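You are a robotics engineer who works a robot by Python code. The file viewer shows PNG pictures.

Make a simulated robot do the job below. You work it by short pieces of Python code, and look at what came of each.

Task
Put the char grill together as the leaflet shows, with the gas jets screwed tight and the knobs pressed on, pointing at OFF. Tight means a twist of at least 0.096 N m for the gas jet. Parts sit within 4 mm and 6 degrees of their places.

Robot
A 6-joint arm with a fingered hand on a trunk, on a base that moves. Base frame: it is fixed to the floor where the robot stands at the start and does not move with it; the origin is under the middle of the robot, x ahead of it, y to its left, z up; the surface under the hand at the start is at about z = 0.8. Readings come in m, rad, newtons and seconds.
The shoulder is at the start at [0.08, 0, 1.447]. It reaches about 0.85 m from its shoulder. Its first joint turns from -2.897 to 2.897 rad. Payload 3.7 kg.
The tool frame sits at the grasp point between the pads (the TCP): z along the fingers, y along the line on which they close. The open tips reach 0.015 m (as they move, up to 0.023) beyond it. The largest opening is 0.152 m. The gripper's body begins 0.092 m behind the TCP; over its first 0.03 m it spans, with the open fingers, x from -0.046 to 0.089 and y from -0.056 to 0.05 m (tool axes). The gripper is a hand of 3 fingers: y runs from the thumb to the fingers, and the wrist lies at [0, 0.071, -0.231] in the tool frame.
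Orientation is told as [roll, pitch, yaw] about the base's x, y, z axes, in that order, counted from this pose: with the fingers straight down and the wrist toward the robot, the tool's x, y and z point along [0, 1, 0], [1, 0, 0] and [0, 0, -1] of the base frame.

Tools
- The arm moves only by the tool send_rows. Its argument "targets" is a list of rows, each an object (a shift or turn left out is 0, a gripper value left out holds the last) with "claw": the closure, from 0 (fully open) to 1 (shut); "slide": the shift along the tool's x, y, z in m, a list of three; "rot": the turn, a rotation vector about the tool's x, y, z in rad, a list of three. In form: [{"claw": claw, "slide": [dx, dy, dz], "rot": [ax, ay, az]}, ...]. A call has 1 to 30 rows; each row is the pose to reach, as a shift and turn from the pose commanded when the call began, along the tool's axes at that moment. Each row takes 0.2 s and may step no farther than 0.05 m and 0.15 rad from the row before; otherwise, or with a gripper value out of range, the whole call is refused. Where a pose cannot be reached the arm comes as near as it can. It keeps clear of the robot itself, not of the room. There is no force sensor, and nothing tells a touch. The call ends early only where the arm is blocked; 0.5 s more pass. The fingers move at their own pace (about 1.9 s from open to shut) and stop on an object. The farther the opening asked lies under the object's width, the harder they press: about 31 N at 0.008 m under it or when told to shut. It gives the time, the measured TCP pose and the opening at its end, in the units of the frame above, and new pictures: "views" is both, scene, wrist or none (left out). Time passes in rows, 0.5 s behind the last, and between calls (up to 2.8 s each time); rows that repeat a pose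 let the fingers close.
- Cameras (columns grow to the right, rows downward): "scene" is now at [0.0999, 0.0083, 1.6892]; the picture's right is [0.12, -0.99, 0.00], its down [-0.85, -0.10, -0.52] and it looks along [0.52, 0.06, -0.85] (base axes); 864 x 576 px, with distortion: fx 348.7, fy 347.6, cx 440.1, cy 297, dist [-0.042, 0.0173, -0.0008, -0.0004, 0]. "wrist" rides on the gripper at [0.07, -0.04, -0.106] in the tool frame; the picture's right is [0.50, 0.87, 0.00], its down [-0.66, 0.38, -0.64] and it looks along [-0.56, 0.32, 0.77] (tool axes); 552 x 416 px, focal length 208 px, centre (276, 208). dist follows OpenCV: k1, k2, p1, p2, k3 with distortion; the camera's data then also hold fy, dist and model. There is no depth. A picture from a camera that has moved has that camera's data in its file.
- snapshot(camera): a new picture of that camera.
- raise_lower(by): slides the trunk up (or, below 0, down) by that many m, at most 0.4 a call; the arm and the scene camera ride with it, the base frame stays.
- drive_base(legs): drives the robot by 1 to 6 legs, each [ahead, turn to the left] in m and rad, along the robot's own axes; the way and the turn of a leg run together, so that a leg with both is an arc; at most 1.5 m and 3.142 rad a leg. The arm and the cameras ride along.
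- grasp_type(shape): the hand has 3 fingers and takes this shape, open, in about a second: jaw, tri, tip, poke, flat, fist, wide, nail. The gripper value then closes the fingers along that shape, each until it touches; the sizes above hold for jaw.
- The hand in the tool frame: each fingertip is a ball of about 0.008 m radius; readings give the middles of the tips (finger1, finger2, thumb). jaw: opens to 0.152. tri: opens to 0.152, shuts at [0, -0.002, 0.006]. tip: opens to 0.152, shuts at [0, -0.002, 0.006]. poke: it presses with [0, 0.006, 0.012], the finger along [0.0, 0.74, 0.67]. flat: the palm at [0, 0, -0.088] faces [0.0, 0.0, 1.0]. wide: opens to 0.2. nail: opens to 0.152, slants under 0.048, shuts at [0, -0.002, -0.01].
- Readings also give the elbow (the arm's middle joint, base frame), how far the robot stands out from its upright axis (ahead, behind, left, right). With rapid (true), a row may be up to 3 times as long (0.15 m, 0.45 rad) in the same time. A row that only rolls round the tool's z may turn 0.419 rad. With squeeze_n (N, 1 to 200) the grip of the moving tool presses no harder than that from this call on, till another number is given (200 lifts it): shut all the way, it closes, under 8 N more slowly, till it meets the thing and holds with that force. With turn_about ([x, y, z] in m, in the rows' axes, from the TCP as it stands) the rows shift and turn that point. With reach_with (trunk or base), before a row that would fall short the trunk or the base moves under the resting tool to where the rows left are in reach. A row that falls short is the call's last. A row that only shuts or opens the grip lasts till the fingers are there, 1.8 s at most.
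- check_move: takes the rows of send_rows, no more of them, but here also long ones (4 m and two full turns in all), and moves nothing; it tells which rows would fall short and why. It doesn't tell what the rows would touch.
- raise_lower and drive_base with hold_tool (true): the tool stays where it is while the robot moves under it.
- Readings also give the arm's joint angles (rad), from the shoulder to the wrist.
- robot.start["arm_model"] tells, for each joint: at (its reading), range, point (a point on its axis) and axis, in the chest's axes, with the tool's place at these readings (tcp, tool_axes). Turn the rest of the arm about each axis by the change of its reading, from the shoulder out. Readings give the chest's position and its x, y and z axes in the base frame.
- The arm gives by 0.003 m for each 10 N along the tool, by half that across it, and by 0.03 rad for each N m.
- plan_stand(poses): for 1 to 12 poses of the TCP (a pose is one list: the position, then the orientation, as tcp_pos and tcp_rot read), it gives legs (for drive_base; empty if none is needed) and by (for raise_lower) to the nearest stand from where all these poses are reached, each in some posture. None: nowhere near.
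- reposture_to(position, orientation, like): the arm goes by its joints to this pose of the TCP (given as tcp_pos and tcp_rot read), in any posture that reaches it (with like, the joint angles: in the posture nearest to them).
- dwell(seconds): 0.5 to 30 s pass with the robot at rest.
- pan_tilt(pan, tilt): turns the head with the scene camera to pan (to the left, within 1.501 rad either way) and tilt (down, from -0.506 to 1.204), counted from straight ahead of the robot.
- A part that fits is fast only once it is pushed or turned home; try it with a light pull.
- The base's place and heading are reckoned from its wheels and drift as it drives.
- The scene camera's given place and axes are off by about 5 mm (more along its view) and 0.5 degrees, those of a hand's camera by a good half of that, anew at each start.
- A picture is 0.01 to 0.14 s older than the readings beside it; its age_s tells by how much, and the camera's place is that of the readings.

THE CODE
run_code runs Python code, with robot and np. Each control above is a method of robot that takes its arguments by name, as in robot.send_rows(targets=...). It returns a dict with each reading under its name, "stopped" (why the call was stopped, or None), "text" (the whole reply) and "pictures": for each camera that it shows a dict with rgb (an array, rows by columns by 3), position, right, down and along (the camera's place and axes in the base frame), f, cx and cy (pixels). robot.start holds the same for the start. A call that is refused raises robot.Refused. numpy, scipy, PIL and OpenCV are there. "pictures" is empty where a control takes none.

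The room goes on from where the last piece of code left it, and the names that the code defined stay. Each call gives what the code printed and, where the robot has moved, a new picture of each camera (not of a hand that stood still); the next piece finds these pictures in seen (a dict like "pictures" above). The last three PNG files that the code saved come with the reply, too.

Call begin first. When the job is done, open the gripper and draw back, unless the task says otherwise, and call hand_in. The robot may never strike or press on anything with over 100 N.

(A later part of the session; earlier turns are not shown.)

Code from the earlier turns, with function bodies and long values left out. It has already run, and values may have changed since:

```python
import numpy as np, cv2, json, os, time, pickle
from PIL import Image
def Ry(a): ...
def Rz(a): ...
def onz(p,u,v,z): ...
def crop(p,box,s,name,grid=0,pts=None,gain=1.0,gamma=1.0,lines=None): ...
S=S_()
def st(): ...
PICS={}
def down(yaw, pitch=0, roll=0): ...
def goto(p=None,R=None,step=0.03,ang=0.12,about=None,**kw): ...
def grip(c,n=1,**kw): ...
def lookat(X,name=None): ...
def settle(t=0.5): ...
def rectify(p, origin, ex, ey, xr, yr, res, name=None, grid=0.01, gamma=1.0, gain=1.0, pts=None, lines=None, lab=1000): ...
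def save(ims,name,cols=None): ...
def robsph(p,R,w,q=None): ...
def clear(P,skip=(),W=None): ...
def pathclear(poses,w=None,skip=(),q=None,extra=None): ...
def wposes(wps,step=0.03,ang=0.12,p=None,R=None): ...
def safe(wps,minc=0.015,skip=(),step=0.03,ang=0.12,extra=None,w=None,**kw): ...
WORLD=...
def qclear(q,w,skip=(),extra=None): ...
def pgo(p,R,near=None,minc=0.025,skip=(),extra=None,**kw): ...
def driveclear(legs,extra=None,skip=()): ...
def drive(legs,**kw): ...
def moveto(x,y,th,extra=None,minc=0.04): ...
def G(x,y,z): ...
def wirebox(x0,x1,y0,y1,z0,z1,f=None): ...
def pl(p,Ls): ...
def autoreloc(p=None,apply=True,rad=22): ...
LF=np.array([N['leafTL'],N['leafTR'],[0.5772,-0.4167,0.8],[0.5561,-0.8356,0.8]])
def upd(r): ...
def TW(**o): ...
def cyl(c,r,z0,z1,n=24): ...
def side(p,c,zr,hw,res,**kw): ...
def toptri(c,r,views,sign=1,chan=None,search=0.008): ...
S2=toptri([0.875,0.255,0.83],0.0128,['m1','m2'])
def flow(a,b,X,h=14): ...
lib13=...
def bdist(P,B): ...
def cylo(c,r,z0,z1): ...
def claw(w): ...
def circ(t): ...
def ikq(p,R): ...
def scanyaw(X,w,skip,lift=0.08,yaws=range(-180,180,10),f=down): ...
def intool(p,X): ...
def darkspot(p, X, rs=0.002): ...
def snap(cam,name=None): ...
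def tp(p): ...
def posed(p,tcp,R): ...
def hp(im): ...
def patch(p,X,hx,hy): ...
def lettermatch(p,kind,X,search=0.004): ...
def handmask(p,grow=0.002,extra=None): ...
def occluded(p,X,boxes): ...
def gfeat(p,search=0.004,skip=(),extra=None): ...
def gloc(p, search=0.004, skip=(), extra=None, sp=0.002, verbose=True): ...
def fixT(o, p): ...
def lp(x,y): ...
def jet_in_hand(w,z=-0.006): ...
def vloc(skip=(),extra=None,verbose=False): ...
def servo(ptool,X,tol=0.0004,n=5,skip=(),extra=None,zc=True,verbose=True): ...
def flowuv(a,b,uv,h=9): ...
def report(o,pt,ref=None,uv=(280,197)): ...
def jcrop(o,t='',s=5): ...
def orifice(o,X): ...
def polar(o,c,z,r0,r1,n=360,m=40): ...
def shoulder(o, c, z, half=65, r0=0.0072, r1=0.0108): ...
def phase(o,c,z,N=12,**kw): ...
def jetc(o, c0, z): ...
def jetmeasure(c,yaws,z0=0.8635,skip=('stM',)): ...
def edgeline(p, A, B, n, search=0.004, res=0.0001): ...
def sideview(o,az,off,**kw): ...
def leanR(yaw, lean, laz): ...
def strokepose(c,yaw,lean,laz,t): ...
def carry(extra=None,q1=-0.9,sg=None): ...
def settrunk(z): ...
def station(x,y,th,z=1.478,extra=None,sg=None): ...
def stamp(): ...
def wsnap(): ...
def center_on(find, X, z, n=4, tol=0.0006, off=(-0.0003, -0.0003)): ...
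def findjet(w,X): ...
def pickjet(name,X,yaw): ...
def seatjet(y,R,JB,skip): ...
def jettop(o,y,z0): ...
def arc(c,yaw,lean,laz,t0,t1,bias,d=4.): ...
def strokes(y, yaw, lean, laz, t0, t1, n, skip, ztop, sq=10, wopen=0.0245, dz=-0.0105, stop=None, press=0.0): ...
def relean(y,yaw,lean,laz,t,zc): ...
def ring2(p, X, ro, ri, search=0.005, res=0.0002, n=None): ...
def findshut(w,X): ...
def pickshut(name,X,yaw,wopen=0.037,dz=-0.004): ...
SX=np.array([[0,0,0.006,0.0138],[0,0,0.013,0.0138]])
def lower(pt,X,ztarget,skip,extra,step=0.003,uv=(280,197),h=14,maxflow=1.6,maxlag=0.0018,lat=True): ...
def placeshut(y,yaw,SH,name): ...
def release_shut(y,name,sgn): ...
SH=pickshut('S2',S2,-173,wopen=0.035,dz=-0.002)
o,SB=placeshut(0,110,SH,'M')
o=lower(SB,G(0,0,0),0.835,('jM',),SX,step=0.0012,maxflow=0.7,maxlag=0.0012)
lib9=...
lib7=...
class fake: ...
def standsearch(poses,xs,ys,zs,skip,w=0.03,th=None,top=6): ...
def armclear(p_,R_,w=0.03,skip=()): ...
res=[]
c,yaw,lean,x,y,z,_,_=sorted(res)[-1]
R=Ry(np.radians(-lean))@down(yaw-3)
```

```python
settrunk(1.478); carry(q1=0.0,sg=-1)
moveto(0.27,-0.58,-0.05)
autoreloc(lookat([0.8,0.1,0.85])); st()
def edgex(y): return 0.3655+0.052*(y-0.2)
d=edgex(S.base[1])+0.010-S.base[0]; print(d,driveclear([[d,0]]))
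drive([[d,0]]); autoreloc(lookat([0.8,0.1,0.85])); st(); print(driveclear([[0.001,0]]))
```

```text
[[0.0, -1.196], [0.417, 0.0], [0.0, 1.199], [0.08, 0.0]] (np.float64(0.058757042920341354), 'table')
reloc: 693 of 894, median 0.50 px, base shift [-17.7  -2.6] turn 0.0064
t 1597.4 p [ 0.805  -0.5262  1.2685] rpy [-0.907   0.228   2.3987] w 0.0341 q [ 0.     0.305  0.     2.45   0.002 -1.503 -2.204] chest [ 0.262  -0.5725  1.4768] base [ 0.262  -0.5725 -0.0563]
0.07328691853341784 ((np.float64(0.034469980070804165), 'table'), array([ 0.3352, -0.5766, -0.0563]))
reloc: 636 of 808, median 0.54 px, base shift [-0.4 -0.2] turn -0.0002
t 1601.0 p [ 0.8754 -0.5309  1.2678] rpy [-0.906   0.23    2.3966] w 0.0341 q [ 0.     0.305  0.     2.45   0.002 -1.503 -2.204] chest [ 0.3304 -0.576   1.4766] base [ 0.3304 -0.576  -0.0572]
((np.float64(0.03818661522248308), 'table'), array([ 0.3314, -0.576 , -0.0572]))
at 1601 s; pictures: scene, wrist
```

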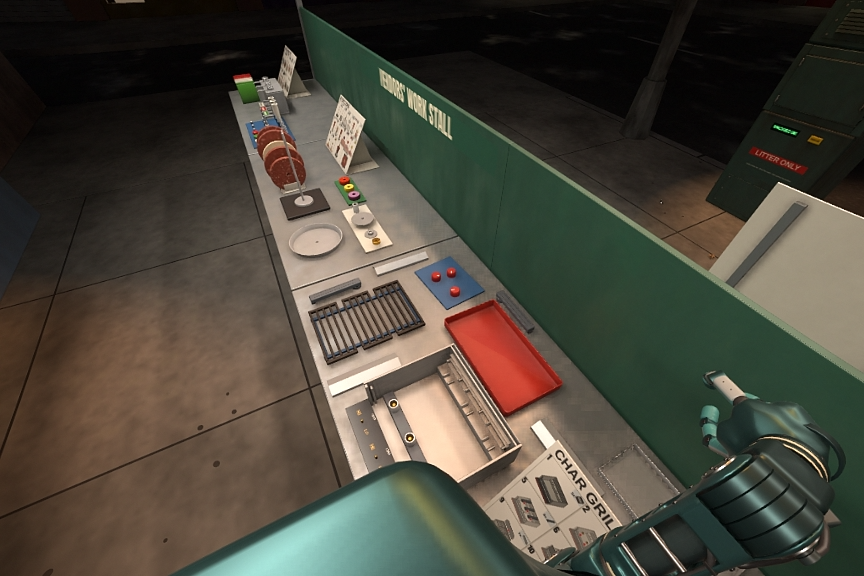

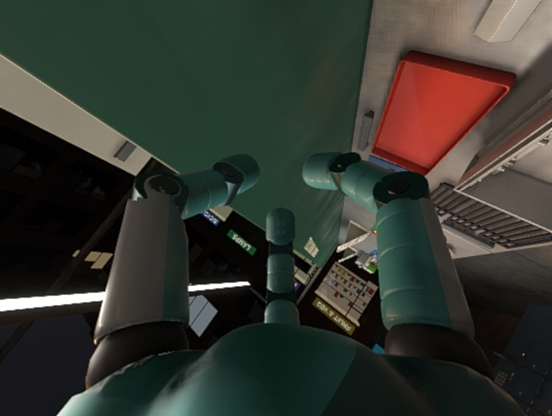

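```python
grip(0.3)
views=[((0.90,-0.64,1.0),down(147)),((0.90,-0.74,0.96),down(147)),((0.90,-0.56,0.94),down(147)),((0.90,-0.46,0.94),down(147)),((0.88,-0.66,0.95),down(100,-10))]
ims=[]
for i,(p_,R_) in enumerate(views):
    q,m=ikq(np.array(p_),R_); print(m,qclear(q,S.w))
    if m<0.1 or qclear(q,S.w)<0.02: continue
    pgo(p_,R_,near=q); settle(); PICS['t%d'%i]=w=wsnap(); ims.append(w['rgb'])
save(ims,'a.png',3)
```

```text
0.38011065410274814 0.05815009539657285
0.20577413360853347 0.05273174947475863
0.6521269259347493 0.04131955147089843
0.7965988372085004 0.04908735056373563
0.5796835640182445 0.04001398173776055
at 1614 s; pictures: scene, wrist, a.png
```

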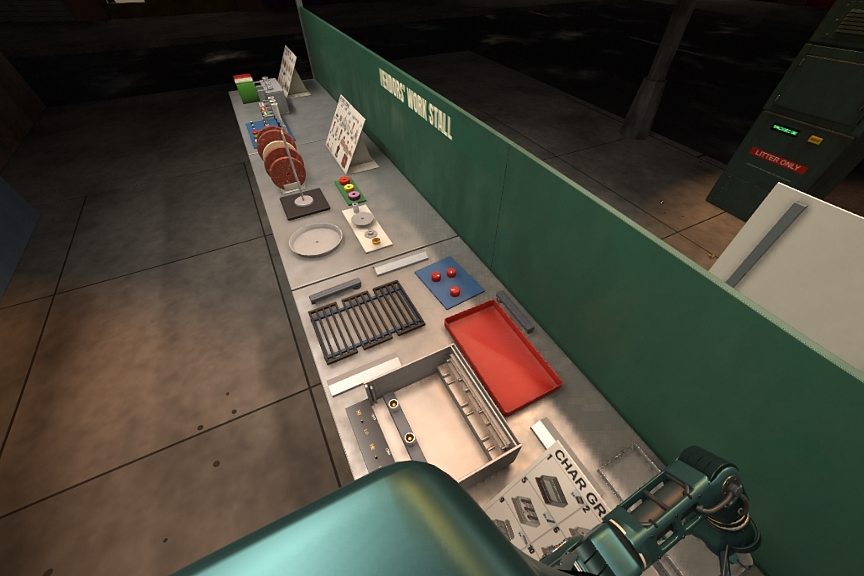

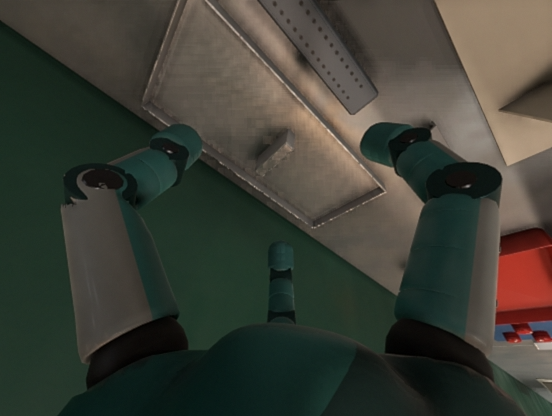

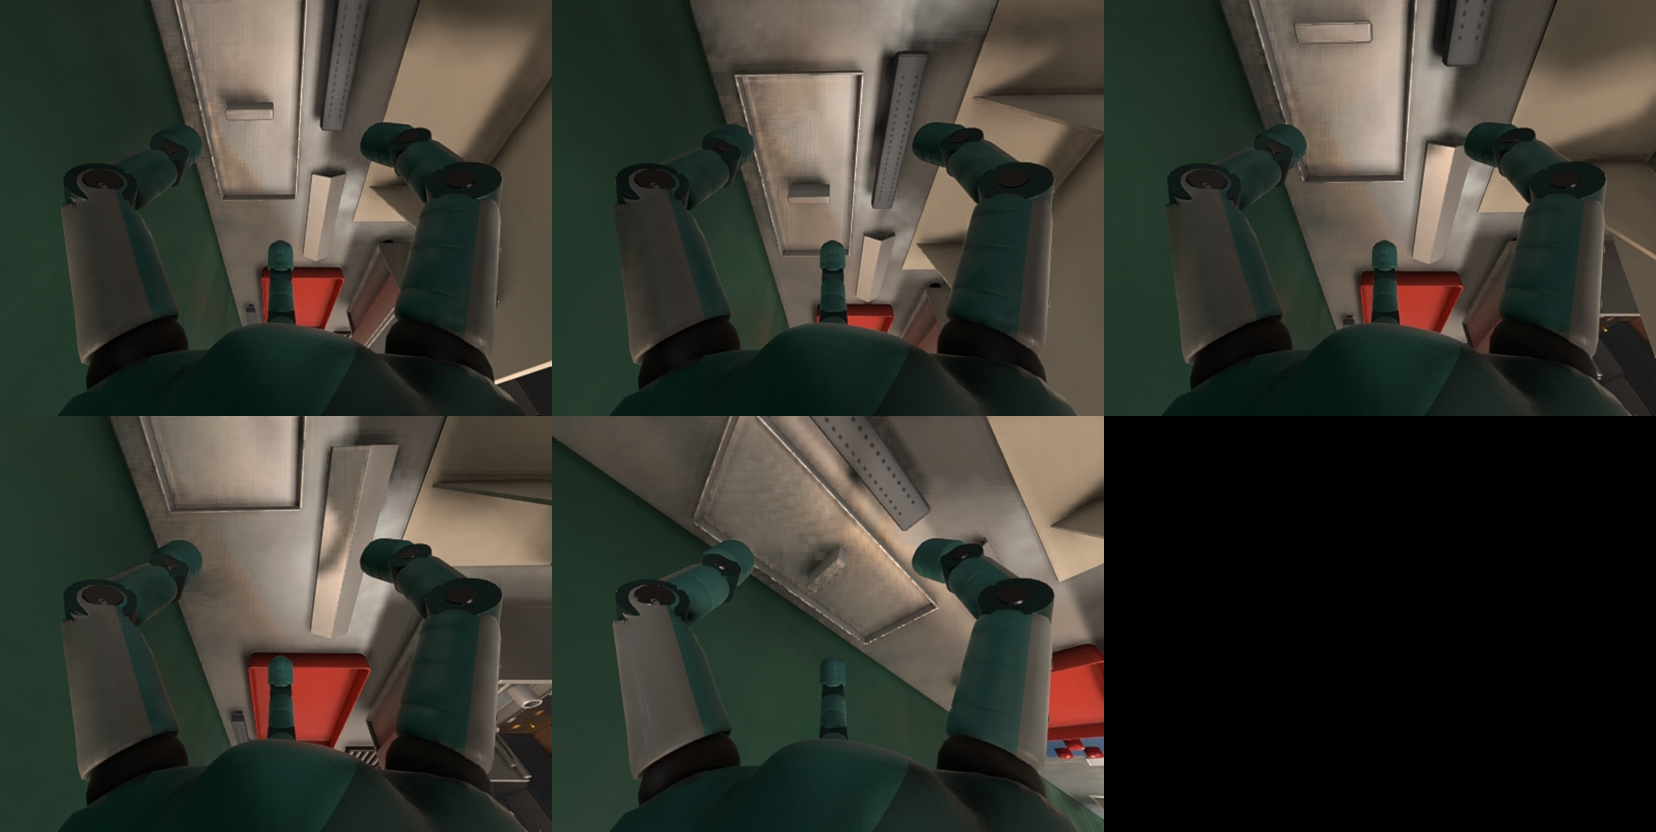

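```python
ims=[crop(PICS['t0'],(205,85,315,215),4.5,None,grid=10,gamma=0.6,gain=1.3),crop(PICS['t1'],(175,55,325,265),2.8,None,grid=10,gamma=0.6,gain=1.3),crop(PICS['t2'],(175,5,325,195),3,None,grid=10,gamma=0.6,gain=1.3),
crop(PICS['t4'],(240,110,395,240),3.3,None,grid=10,gamma=0.6,gain=1.3),crop(PICS['t3'],(155,60,315,110),3.1,None,grid=10,gamma=0.6,gain=1.3),crop(PICS['t1'],(220,165,300,215),6,None,grid=10,gamma=0.6,gain=1.3)]
save(ims,'a.png',3)
```

```text
at 1614 s; pictures: a.png
```

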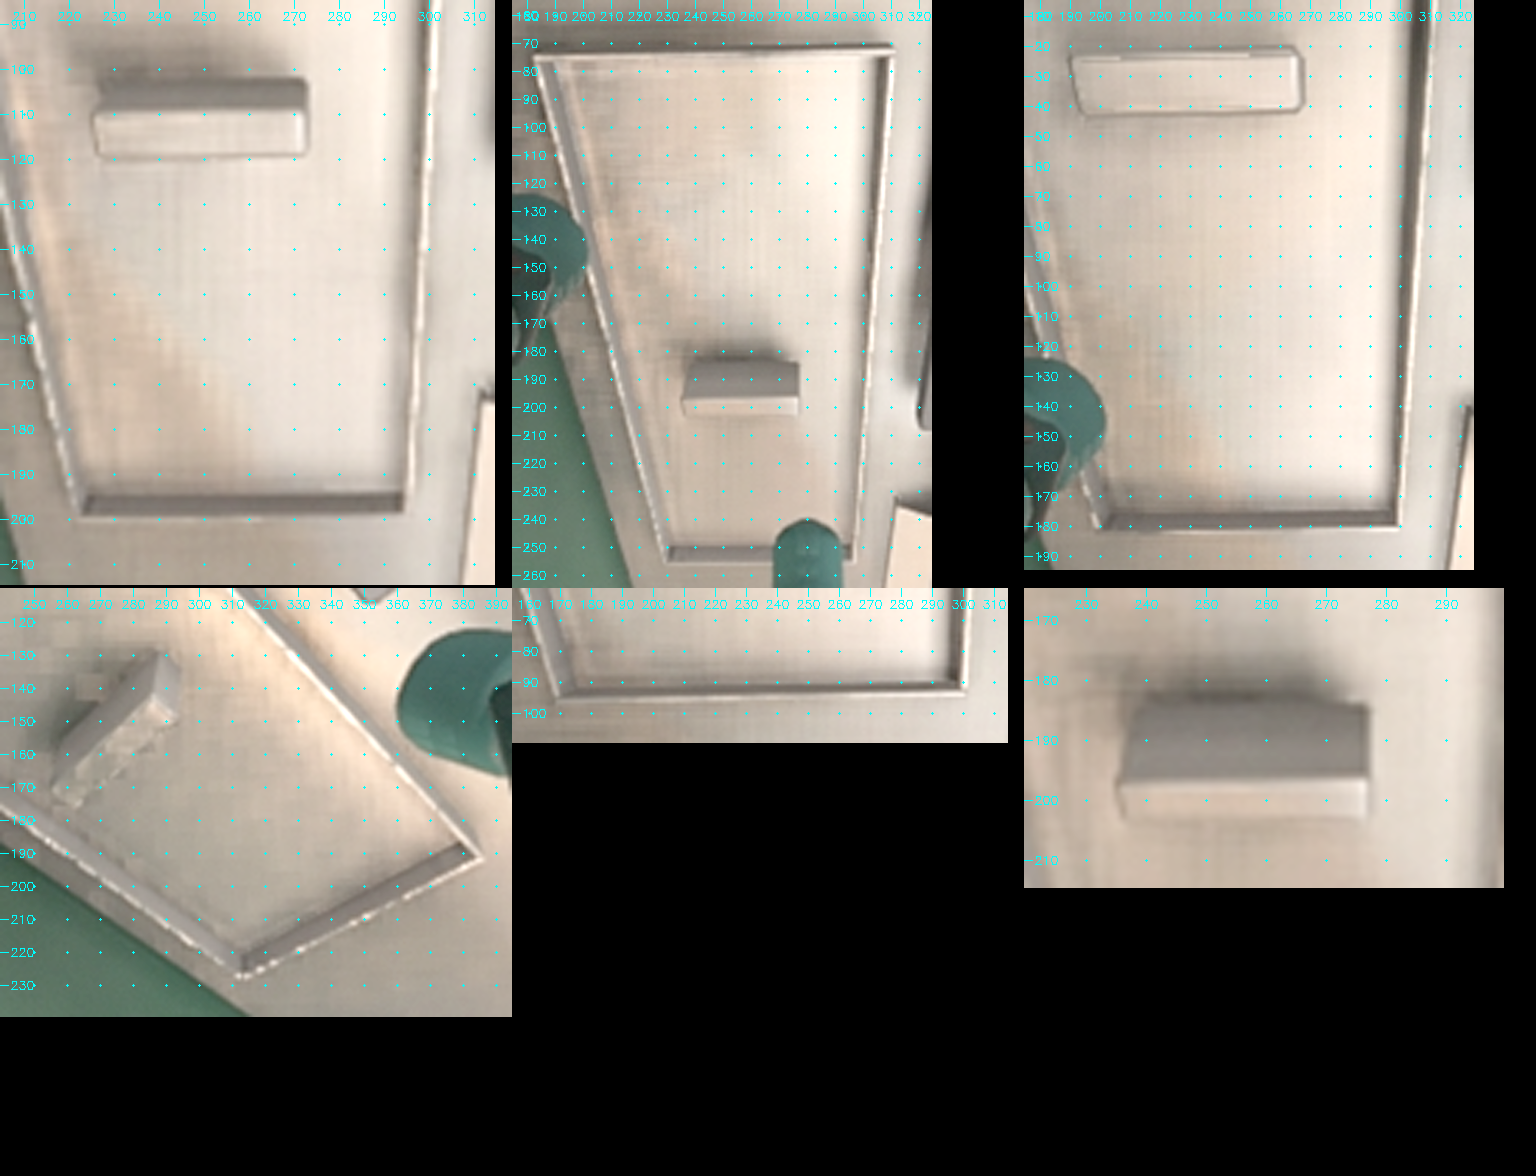

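```python
LFc=TW(t0=(295.5,200),t1=(296.5,256.5),t2=(300.5,181),t3=(301.5,94.5),t4=(387,191.5))
LBc=TW(t0=(221,201),t1=(228,257),t2=(198,183),t3=(168,97),t4=(313,228.5))
f1=TW(t0=(272.5,108.8),t1=(277,196.3),t2=(267.5,23),t4=(287,141.5)); f2=TW(t0=(272.5,118.8),t1=(276.8,202.7),t2=(267,41),t4=(294,150)); f3=TW(t0=(225,109.8),t1=(235,197),t2=(190,23.5),t4=(255,170))
print(onz(PICS['t1'],311.5,71.5,LFc[2]),onz(PICS['t1'],182,74,LFc[2]),onz(PICS['t4'],141,105,LFc[2]))
save([rectify(PICS[k],[0,0,0.812],[0,-1,0],[1,0,0],(0.46,0.83),(0.78,1.03),0.0005,grid=0.01,gamma=0.6,gain=1.3) for k in ('t0','t1','t2','t4')],'a.png',2)
```

```text
[ 876.5 -492.7  820.3] 1.0
[1007.4 -497.9  820.5] 0.9
[ 905.9 -646.1  833.6] 1.3
[ 906.9 -635.   835.4] 0.9
[ 964.4 -648.9  833.9] 0.8
[ 0.8643 -0.7885  0.8203] [ 0.9939 -0.7936  0.8203] [ 0.9912 -0.7918  0.8203]
at 1614 s; pictures: a.png
```

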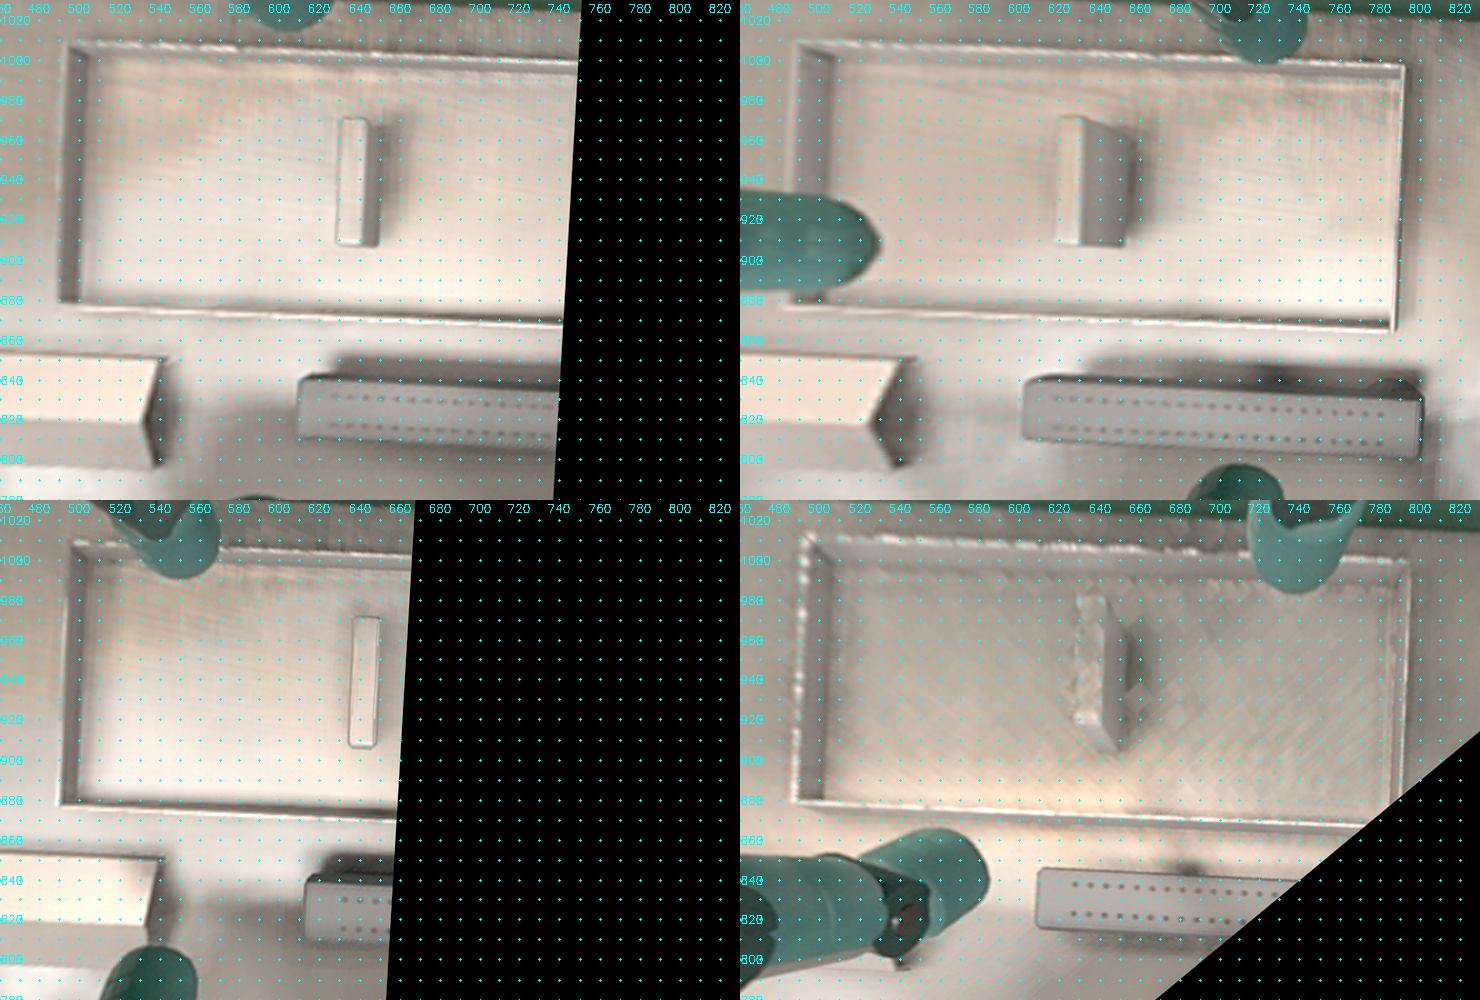

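```python
TRC=np.array([0.9355,-0.6425,0]); TRT=-0.042
def frame(c,th): return lambda x,y,z:np.array([c[0],c[1],0])+Rz(th)@np.array([x,y,0])/1000+[0,0,z/1000]
def traywire(f,z0=802): return [np.array([f(x,y,z0+18.3) for x,y in [(-65.2,-148),(65.2,-148),(65.2,148),(-65.2,148),(-65.2,-148)]])]+wirebox(-29.5,29.5,-5.75,5.75,z0+3,z0+32,f)
Rt=down(150+np.degrees(TRT)); pg=frame(TRC,TRT)(0,-4,828)
for z in (1.43,1.44,1.45,1.46):
    with fake(S.chest[0],S.chest[1],S.base[2],z): print(z,armclear(pg,Rt)[:2],armclear(pg+[0,0,0.04],Rt)[:2])
grip(claw(0.05))
pgo(pg+[0,0,0.12],Rt); settrunk(1.44)
safe([(pg+[0,0,0.045],Rt)],minc=0.012,step=0.015); settle(); w=wsnap(); print(w['tcp'],S.q)
crop(w,(100,0,450,300),3.5,'a.png',gamma=0.6,gain=1.3,lines=pl(w,traywire(frame(TRC,TRT))))
```

```text
1.43 (np.float64(-0.005188646856890085), np.float64(0.5890718899816301)) (np.float64(-0.0020742214519729463), np.float64(0.5309332205330892))
1.44 (np.float64(0.008239414904389224), np.float64(0.4580113301202734)) (np.float64(0.005395479665345357), np.float64(0.5570931813022177))
1.45 (-1, -1) (np.float64(0.013506836060001817), np.float64(0.5877825458873311))
1.46 (-1, -1) (np.float64(0.02250898492026232), np.float64(0.6253507443854365))
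Traceback (most recent call last):
  File "code112", line 10, in <module>
    safe([(pg+[0,0,0.045],Rt)],minc=0.012,step=0.015); settle(); w=wsnap(); print(w['tcp'],S.q)
    ~~~~^^^^^^^^^^^^^^^^^^^^^^^^^^^^^^^^^^^^^^^^^^^^^
RuntimeError: not safe (0.0082, 'leaf', 0.49)
at 1620 s; pictures: scene, wrist
```

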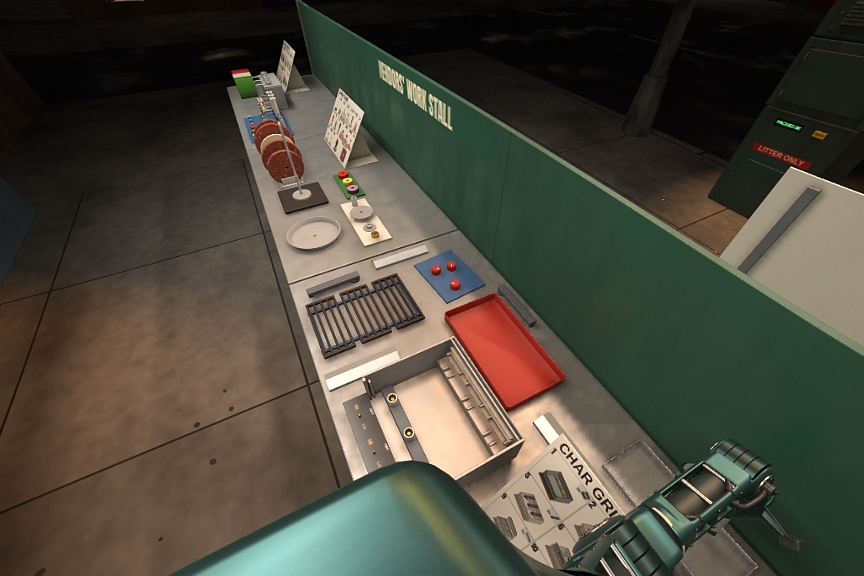

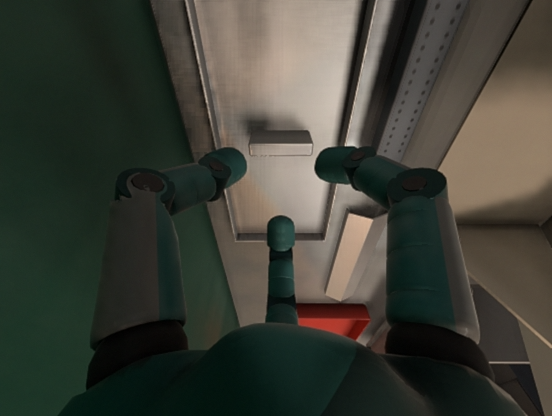

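```python
print(pathclear([(S.pc,S.Rc)])); settrunk(1.478)
def leafclear(p_,R_):
    q,m=ikq(np.array(p_),R_)
    if m<0: return -1,m,q,-1
    P=robsph(np.array(p_),R_,0.05,q)
    return bdist(P,WORLD['leaf']).min(),m,q,bdist(P,WORLD['wall']).min()
for dx in (0,0.012):
  for lean in (-14,-10,-6,0,6):
    R_=Ry(np.radians(-lean))@Rt; best=None
    for z in np.arange(1.36,1.48,0.002):
        with fake(S.chest[0]+dx,S.chest[1],S.base[2],z):
            c,m,q,cw=leafclear(pg,R_)
            if m>0.17: best=(z,c,m,q[3],cw)
    print(dx,lean,np.round(best,3))
```

```text
(0.0205, 'leaf', 0.47)
0 -14 [1.376 0.028 0.28  0.315 0.013]
0 -10 [1.4   0.035 0.242 0.277 0.021]
0 -6 [1.422 0.037 0.222 0.256 0.027]
0 0 [1.448 0.028 0.246 0.281 0.031]
0 6 [1.468 0.02  0.201 0.236 0.036]
0.012 -14 [1.394 0.044 0.201 0.236 0.013]
0.012 -10 [1.418 0.045 0.201 0.236 0.021]
0.012 -6 [1.438 0.043 0.201 0.236 0.027]
0.012 0 [1.462 0.033 0.233 0.268 0.031]
0.012 6 [1.478 0.014 0.331 0.366 0.036]
at 1621 s; pictures: scene, wrist
```

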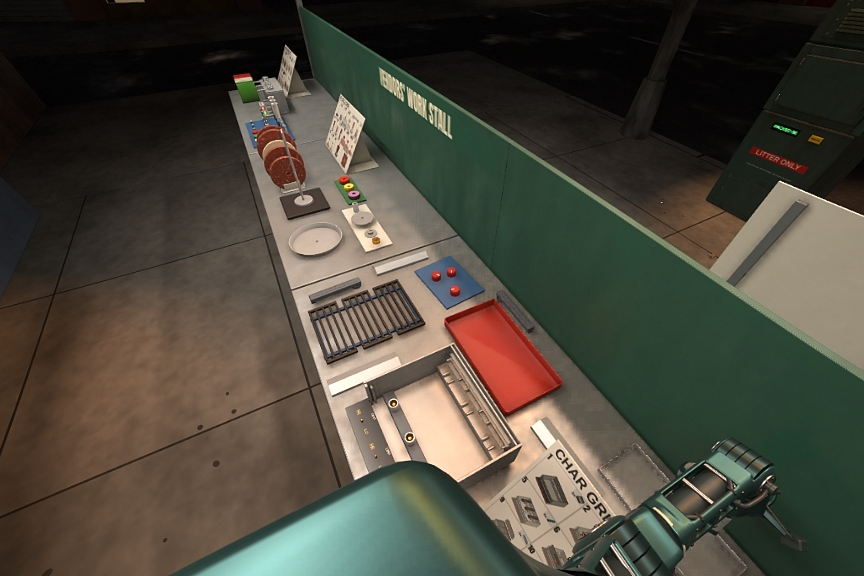

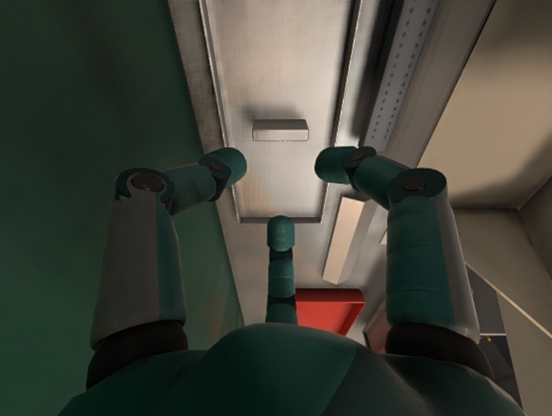

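```python
st()
import inspect,glob
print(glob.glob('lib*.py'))
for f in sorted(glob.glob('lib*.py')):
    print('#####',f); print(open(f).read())
```

```text
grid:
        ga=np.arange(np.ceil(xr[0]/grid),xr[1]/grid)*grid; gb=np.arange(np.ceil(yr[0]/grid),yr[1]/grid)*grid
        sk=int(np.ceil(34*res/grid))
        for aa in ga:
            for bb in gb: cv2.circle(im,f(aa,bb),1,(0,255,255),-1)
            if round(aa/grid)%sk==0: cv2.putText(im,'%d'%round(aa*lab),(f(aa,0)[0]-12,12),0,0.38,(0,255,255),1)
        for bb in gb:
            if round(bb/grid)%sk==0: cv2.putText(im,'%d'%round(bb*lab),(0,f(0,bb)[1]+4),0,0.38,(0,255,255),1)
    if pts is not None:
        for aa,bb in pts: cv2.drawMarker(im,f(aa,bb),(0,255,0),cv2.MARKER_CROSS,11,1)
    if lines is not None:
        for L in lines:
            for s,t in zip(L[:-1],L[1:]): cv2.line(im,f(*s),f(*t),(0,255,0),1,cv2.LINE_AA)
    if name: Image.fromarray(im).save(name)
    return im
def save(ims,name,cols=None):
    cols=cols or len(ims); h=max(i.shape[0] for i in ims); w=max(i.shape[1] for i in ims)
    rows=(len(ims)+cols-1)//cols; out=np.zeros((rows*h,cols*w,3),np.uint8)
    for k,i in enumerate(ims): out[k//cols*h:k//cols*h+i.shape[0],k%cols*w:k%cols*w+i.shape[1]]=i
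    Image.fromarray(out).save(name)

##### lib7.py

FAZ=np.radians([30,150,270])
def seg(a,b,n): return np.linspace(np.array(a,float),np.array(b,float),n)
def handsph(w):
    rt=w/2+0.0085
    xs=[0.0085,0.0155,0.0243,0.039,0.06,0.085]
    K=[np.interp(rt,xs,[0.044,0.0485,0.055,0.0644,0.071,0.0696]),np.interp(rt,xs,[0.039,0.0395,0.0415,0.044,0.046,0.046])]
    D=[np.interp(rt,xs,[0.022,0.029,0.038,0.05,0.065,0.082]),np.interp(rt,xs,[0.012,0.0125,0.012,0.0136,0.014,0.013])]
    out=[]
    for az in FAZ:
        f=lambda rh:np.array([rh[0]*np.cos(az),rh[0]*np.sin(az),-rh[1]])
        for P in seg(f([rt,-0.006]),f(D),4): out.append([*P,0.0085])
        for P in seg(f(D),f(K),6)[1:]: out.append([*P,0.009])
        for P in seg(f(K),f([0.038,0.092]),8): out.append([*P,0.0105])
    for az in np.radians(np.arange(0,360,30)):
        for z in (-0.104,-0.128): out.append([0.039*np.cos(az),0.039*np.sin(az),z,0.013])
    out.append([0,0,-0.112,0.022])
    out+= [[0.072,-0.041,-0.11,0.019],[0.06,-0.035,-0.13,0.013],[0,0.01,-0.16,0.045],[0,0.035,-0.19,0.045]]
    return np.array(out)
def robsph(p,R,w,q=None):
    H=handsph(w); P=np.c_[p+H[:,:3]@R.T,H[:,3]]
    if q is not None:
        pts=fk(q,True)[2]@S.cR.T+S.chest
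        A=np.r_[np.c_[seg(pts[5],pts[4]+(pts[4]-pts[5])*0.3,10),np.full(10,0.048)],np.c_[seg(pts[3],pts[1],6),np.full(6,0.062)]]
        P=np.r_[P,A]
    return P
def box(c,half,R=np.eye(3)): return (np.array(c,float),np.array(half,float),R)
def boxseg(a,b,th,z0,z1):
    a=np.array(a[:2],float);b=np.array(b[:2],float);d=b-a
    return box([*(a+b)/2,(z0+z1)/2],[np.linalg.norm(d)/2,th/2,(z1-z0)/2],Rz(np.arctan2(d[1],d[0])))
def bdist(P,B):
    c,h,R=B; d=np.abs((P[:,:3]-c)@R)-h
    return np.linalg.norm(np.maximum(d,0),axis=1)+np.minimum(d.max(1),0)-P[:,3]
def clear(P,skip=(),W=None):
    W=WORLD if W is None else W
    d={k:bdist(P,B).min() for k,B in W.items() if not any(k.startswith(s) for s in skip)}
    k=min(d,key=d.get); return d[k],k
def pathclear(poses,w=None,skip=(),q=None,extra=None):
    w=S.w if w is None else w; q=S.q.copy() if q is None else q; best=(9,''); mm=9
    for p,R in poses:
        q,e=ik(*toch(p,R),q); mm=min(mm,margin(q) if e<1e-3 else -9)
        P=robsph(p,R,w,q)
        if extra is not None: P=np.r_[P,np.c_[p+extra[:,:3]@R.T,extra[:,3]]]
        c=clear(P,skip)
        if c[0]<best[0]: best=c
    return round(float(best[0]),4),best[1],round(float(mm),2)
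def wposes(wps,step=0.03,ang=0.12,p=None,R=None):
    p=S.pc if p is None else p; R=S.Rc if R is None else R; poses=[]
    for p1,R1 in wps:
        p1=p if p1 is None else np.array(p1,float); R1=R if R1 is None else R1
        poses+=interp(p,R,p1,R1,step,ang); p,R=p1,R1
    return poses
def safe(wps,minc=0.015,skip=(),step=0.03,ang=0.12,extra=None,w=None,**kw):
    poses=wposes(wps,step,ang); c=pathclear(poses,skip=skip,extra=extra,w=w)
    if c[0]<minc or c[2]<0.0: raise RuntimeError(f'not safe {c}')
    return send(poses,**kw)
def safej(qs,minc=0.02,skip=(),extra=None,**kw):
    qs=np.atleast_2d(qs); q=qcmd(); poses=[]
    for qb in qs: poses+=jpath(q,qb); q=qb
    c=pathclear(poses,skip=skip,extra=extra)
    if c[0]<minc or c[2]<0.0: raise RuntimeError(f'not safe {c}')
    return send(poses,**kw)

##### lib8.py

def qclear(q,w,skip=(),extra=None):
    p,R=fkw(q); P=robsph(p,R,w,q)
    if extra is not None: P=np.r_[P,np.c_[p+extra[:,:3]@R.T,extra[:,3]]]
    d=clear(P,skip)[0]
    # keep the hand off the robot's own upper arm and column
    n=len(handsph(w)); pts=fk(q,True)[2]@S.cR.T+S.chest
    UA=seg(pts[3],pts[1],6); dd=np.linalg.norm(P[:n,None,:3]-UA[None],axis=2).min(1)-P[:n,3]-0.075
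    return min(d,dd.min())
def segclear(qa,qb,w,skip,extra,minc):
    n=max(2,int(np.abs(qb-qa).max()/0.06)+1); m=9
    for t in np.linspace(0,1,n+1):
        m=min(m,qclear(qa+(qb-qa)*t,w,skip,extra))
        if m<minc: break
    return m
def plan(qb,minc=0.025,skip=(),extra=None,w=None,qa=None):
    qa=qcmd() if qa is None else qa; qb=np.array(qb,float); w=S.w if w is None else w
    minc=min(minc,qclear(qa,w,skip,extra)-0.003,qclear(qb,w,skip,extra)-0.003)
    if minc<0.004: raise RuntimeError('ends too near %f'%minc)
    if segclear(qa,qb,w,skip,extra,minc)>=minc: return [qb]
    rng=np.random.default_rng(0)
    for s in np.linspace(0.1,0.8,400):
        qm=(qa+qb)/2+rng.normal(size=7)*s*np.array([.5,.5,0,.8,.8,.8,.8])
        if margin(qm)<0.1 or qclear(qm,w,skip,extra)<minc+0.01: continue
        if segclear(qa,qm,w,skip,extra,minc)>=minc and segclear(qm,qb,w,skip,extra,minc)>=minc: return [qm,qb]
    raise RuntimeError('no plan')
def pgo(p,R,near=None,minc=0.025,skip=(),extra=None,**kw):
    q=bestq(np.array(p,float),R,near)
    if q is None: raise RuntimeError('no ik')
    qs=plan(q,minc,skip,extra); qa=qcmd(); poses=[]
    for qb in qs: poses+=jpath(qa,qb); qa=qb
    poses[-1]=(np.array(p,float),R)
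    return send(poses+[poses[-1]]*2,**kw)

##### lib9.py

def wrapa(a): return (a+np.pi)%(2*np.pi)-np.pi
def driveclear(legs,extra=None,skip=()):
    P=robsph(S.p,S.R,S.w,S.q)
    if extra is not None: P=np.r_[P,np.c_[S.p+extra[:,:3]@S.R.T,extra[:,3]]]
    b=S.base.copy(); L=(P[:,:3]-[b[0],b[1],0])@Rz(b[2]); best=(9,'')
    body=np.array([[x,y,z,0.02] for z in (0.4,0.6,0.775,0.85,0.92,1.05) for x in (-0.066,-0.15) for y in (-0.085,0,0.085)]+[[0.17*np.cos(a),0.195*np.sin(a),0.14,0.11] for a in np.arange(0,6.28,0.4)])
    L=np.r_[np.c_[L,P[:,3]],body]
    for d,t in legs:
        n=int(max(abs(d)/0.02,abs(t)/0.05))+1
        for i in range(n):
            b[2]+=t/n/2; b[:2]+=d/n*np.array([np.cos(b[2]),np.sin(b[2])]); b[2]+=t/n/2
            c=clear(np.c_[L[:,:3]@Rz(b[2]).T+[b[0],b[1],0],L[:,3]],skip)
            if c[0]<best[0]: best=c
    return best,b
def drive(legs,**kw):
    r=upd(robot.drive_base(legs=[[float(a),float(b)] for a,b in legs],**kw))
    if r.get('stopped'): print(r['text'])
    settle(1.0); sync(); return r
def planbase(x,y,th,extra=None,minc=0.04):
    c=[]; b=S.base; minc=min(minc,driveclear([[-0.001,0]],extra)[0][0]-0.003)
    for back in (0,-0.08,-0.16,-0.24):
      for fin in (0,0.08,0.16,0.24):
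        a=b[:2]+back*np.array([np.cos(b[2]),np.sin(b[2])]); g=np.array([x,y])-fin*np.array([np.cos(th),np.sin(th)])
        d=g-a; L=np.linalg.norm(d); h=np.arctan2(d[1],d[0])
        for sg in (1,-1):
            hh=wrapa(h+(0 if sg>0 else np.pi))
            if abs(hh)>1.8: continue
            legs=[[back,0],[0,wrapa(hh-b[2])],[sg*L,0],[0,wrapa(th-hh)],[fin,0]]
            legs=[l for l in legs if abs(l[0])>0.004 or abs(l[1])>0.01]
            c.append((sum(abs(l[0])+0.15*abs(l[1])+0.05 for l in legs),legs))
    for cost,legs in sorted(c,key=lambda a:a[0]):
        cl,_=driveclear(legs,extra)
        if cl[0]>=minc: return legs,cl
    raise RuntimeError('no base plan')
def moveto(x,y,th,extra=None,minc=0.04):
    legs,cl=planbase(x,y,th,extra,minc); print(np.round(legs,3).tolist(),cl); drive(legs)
at 1621 s; pictures: none, as the robot has not moved
```

```python
print([k for k in PICS if k.startswith('L')], [k for k in PICS])
w=wsnap(); s=snap('scene')
f=frame(TRC,TRT)
save([crop(w,(0,0,552,416),2,None,lines=pl(w,traywire(f)),gamma=0.8)],'a.png')
Image.fromarray(s['rgb']).save('b.png')
import os; print(sorted(glob.glob('*.png')))
st(); print(pg)
```

```text
['L00', 'L01', 'L02', 'L03', 'L13', 'L12', 'L11', 'L10', 'L20', 'L21', 'L22', 'L23'] ['w1', 's1', 'w2', 's2', 'w3', 's3', 'h0', 'h6', 'h9', 'L00', 'L01', 'L02', 'L03', 'L13', 's4', 'L12', 'L11', 'L10', 'L20', 'L21', 'L22', 'L23', 'wb1', 's5', 's6', 'g0', 'g1', 'g2', 'g3', 'g4', 'g5', 'g6', 'g7', 'g8', 'g9', 'g10', 'g11', 'g12', 'g13', 'g14', 'g15', 'g16', 'g17', 'r0', 'r1', 'r2', 'r3', 'r4', 'r5', 'm0', 'm1', 'm2', 'm3', 'm4', 'm5', 't0', 't1', 't2', 't3', 't4']
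['a.png', 'b.png', 'c.png']
t 1621.3 p [ 0.937  -0.6459  0.9475] rpy [-0.004   0.      2.5756] w 0.0493 q [ 0.003  0.532  0.     1.096 -0.37  -1.026 -2.541] chest [ 0.3311 -0.5759  1.4742] base [ 0.3311 -0.5759 -0.0572]
[ 0.9353 -0.6465  0.828 ]
at 1621 s; pictures: a.png, b.png
```

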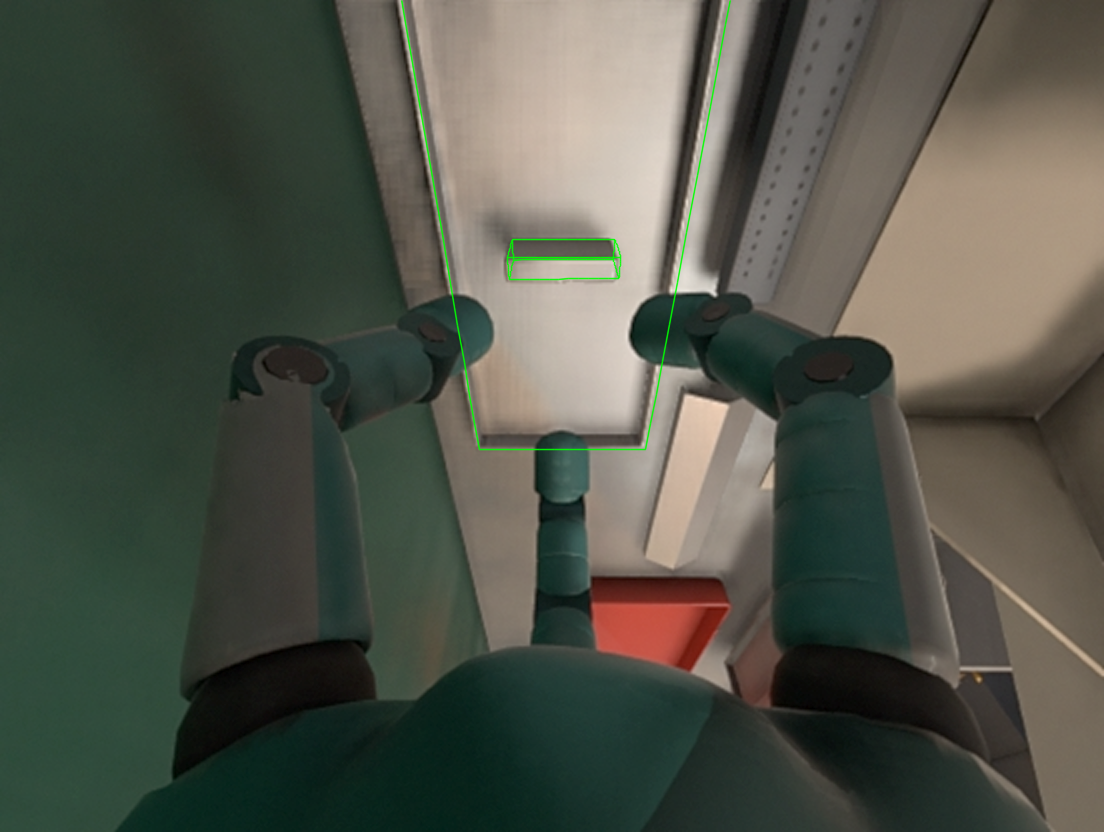

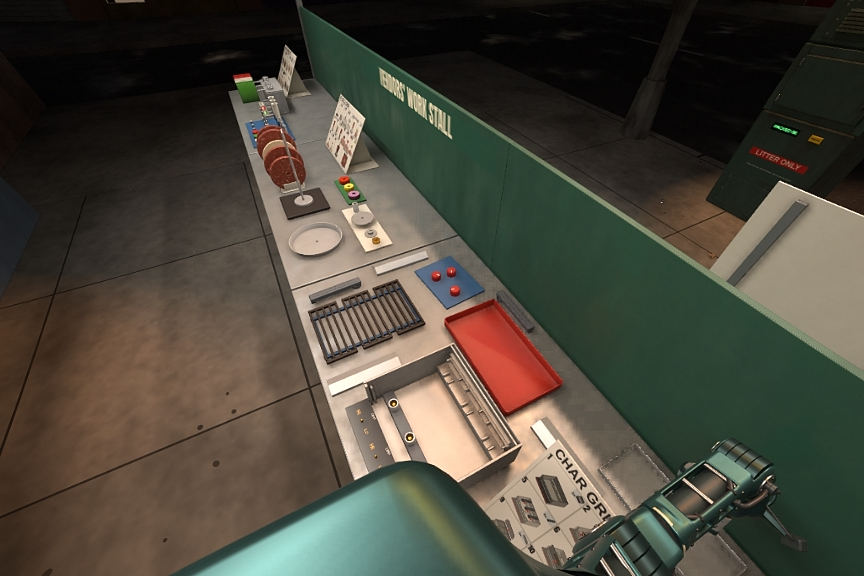

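```python
print(LF)
save([PICS[k]['rgb'] for k in ['L00','L01','L02','L03']],'a.png',2)
save([PICS[k]['rgb'] for k in ['L10','L11','L12','L13']],'b.png',2)
save([PICS[k]['rgb'] for k in ['L20','L21','L22','L23']],'c.png',2)
```

```text
[[ 0.7225 -0.4177  1.065 ]
 [ 0.7036 -0.8366  1.0642]
 [ 0.5772 -0.4167  0.8   ]
 [ 0.5561 -0.8356  0.8   ]]
at 1621 s; pictures: a.png, b.png, c.png
```

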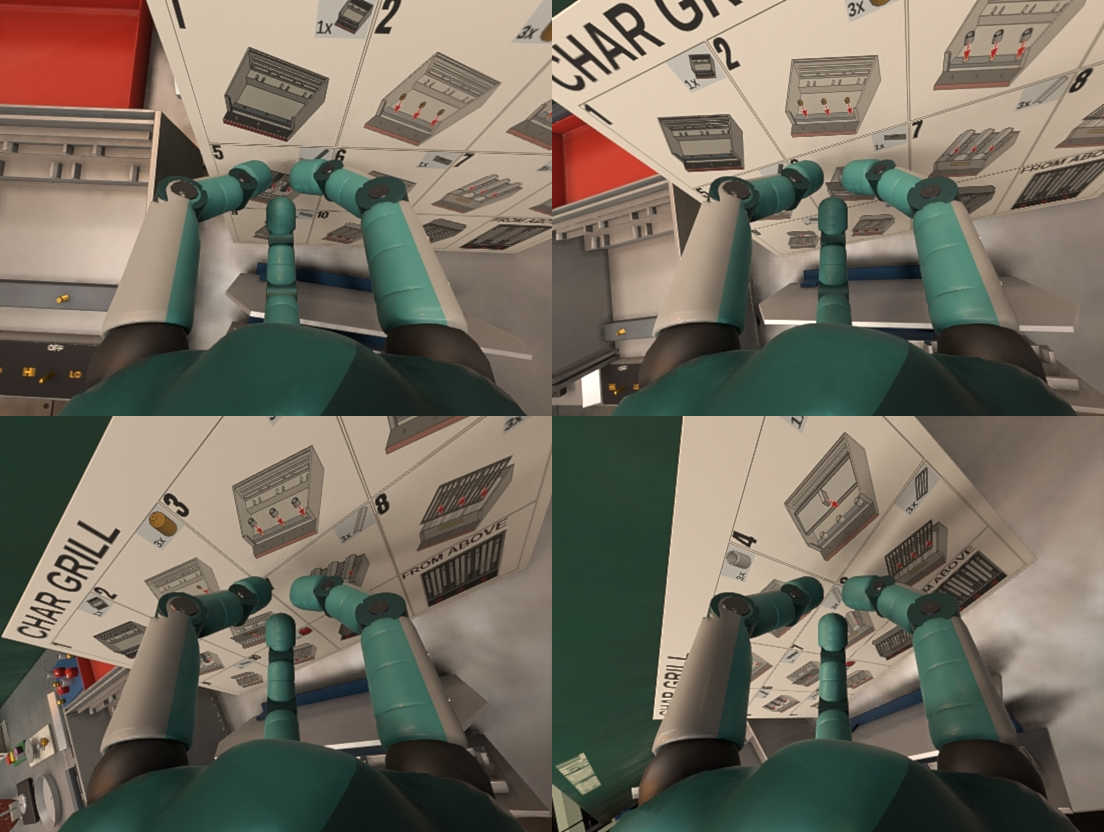

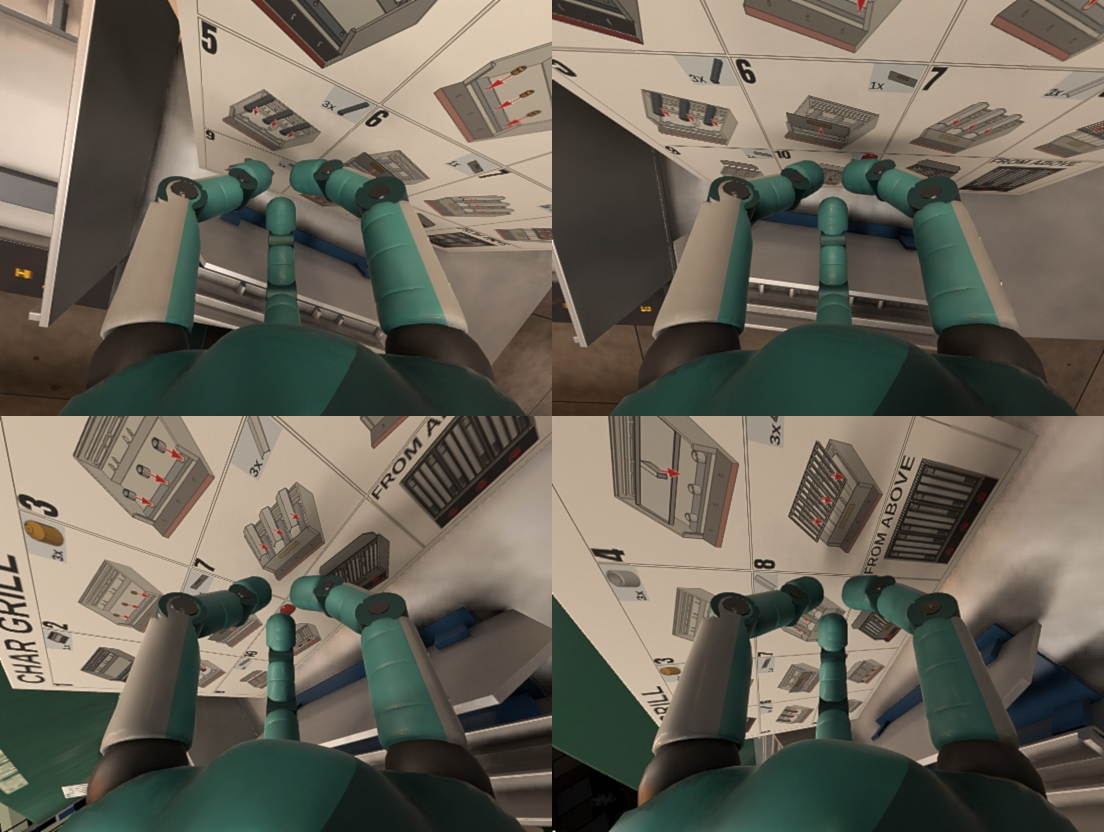

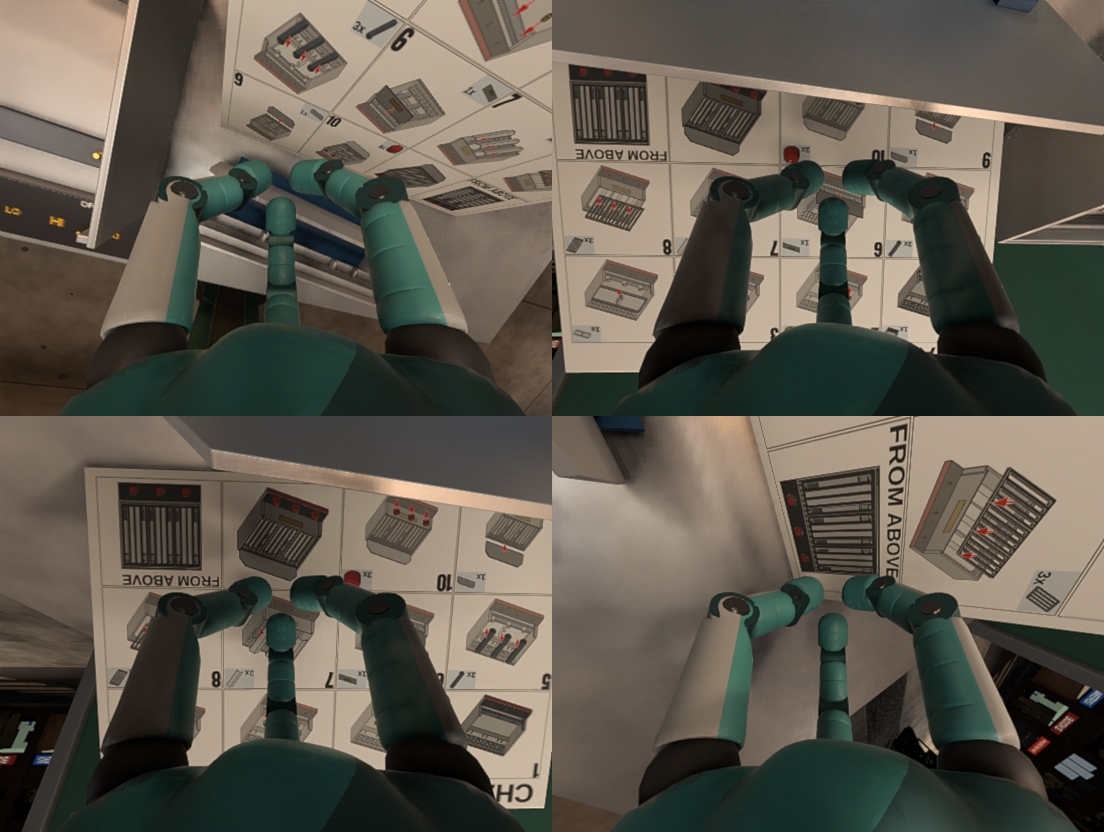

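```python
settrunk(1.478); st()
tgt=pg+[0,0,0.032]
for p_,R_ in wposes([(tgt,Rt)],0.02): print(np.round(p_,3),leafclear(p_,R_))
```

```text
t 1621.3 p [ 0.937  -0.6459  0.9475] rpy [-0.004   0.      2.5756] w 0.0493 q [ 0.003  0.532  0.     1.096 -0.37  -1.026 -2.541] chest [ 0.3311 -0.5759  1.4742] base [ 0.3311 -0.5759 -0.0572]
[ 0.937 -0.646  0.93 ] (np.float64(0.04729076077031437), np.float64(0.49360607953877844), array([ 0.003 ,  0.5394,  0.    ,  1.0169, -0.3874, -0.9587, -2.5084]), np.float64(0.029656179645354025))
[ 0.936 -0.646  0.913] (np.float64(0.04186474536775414), np.float64(0.5313474737385153), array([ 0.003 ,  0.5525,  0.    ,  0.926 , -0.4109, -0.8873, -2.4706]), np.float64(0.029972317197887316))
[ 0.936 -0.646  0.895] (np.float64(0.03787247622415328), np.float64(0.5790926382986004), array([ 0.003 ,  0.5741,  0.    ,  0.8176, -0.4432, -0.8087, -2.4229]), np.float64(0.03028845762266197))
[ 0.936 -0.646  0.878] (np.float64(0.036377744337884224), np.float64(0.6445124143198967), array([ 0.003 ,  0.6097,  0.    ,  0.6794, -0.4923, -0.7174, -2.356 ]), np.float64(0.030604600932271783))
[ 0.935 -0.646  0.86 ] (np.float64(0.04109744306210515), np.float64(0.42809590773375084), array([ 0.0029,  0.6803,  0.    ,  0.463 , -0.591 , -0.5928, -2.2328]), np.float64(0.030920747139308827))
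at 1621 s; pictures: none, as the robot has not moved
```

```python
goto(pg+[0,0,0.045],Rt,step=0.015); settle(); st()
w=wsnap(); s=lookat([0.72,-0.62,1.05])
save([crop(w,(100,60,460,330),3,None,lines=pl(w,traywire(f)),gamma=0.8)],'a.png')
Image.fromarray(s['rgb']).save('b.png')
print(leafclear(S.p,S.R))
```

```text
t 1623.2 p [ 0.9354 -0.6454  0.8706] rpy [0.008  0.004  2.5746] w 0.0493 q [-0.003  0.62   0.     0.635 -0.527 -0.691 -2.32 ] chest [ 0.3313 -0.5759  1.4742] base [ 0.3313 -0.5759 -0.0572]
(np.float64(0.036683860759657266), np.float64(0.5768602525658236), array([-0.0042,  0.6291,  0.    ,  0.6118, -0.5393, -0.6808, -2.3039]), np.float64(0.031110785098895852))
at 1625 s; pictures: scene, wrist, a.png, b.png
```

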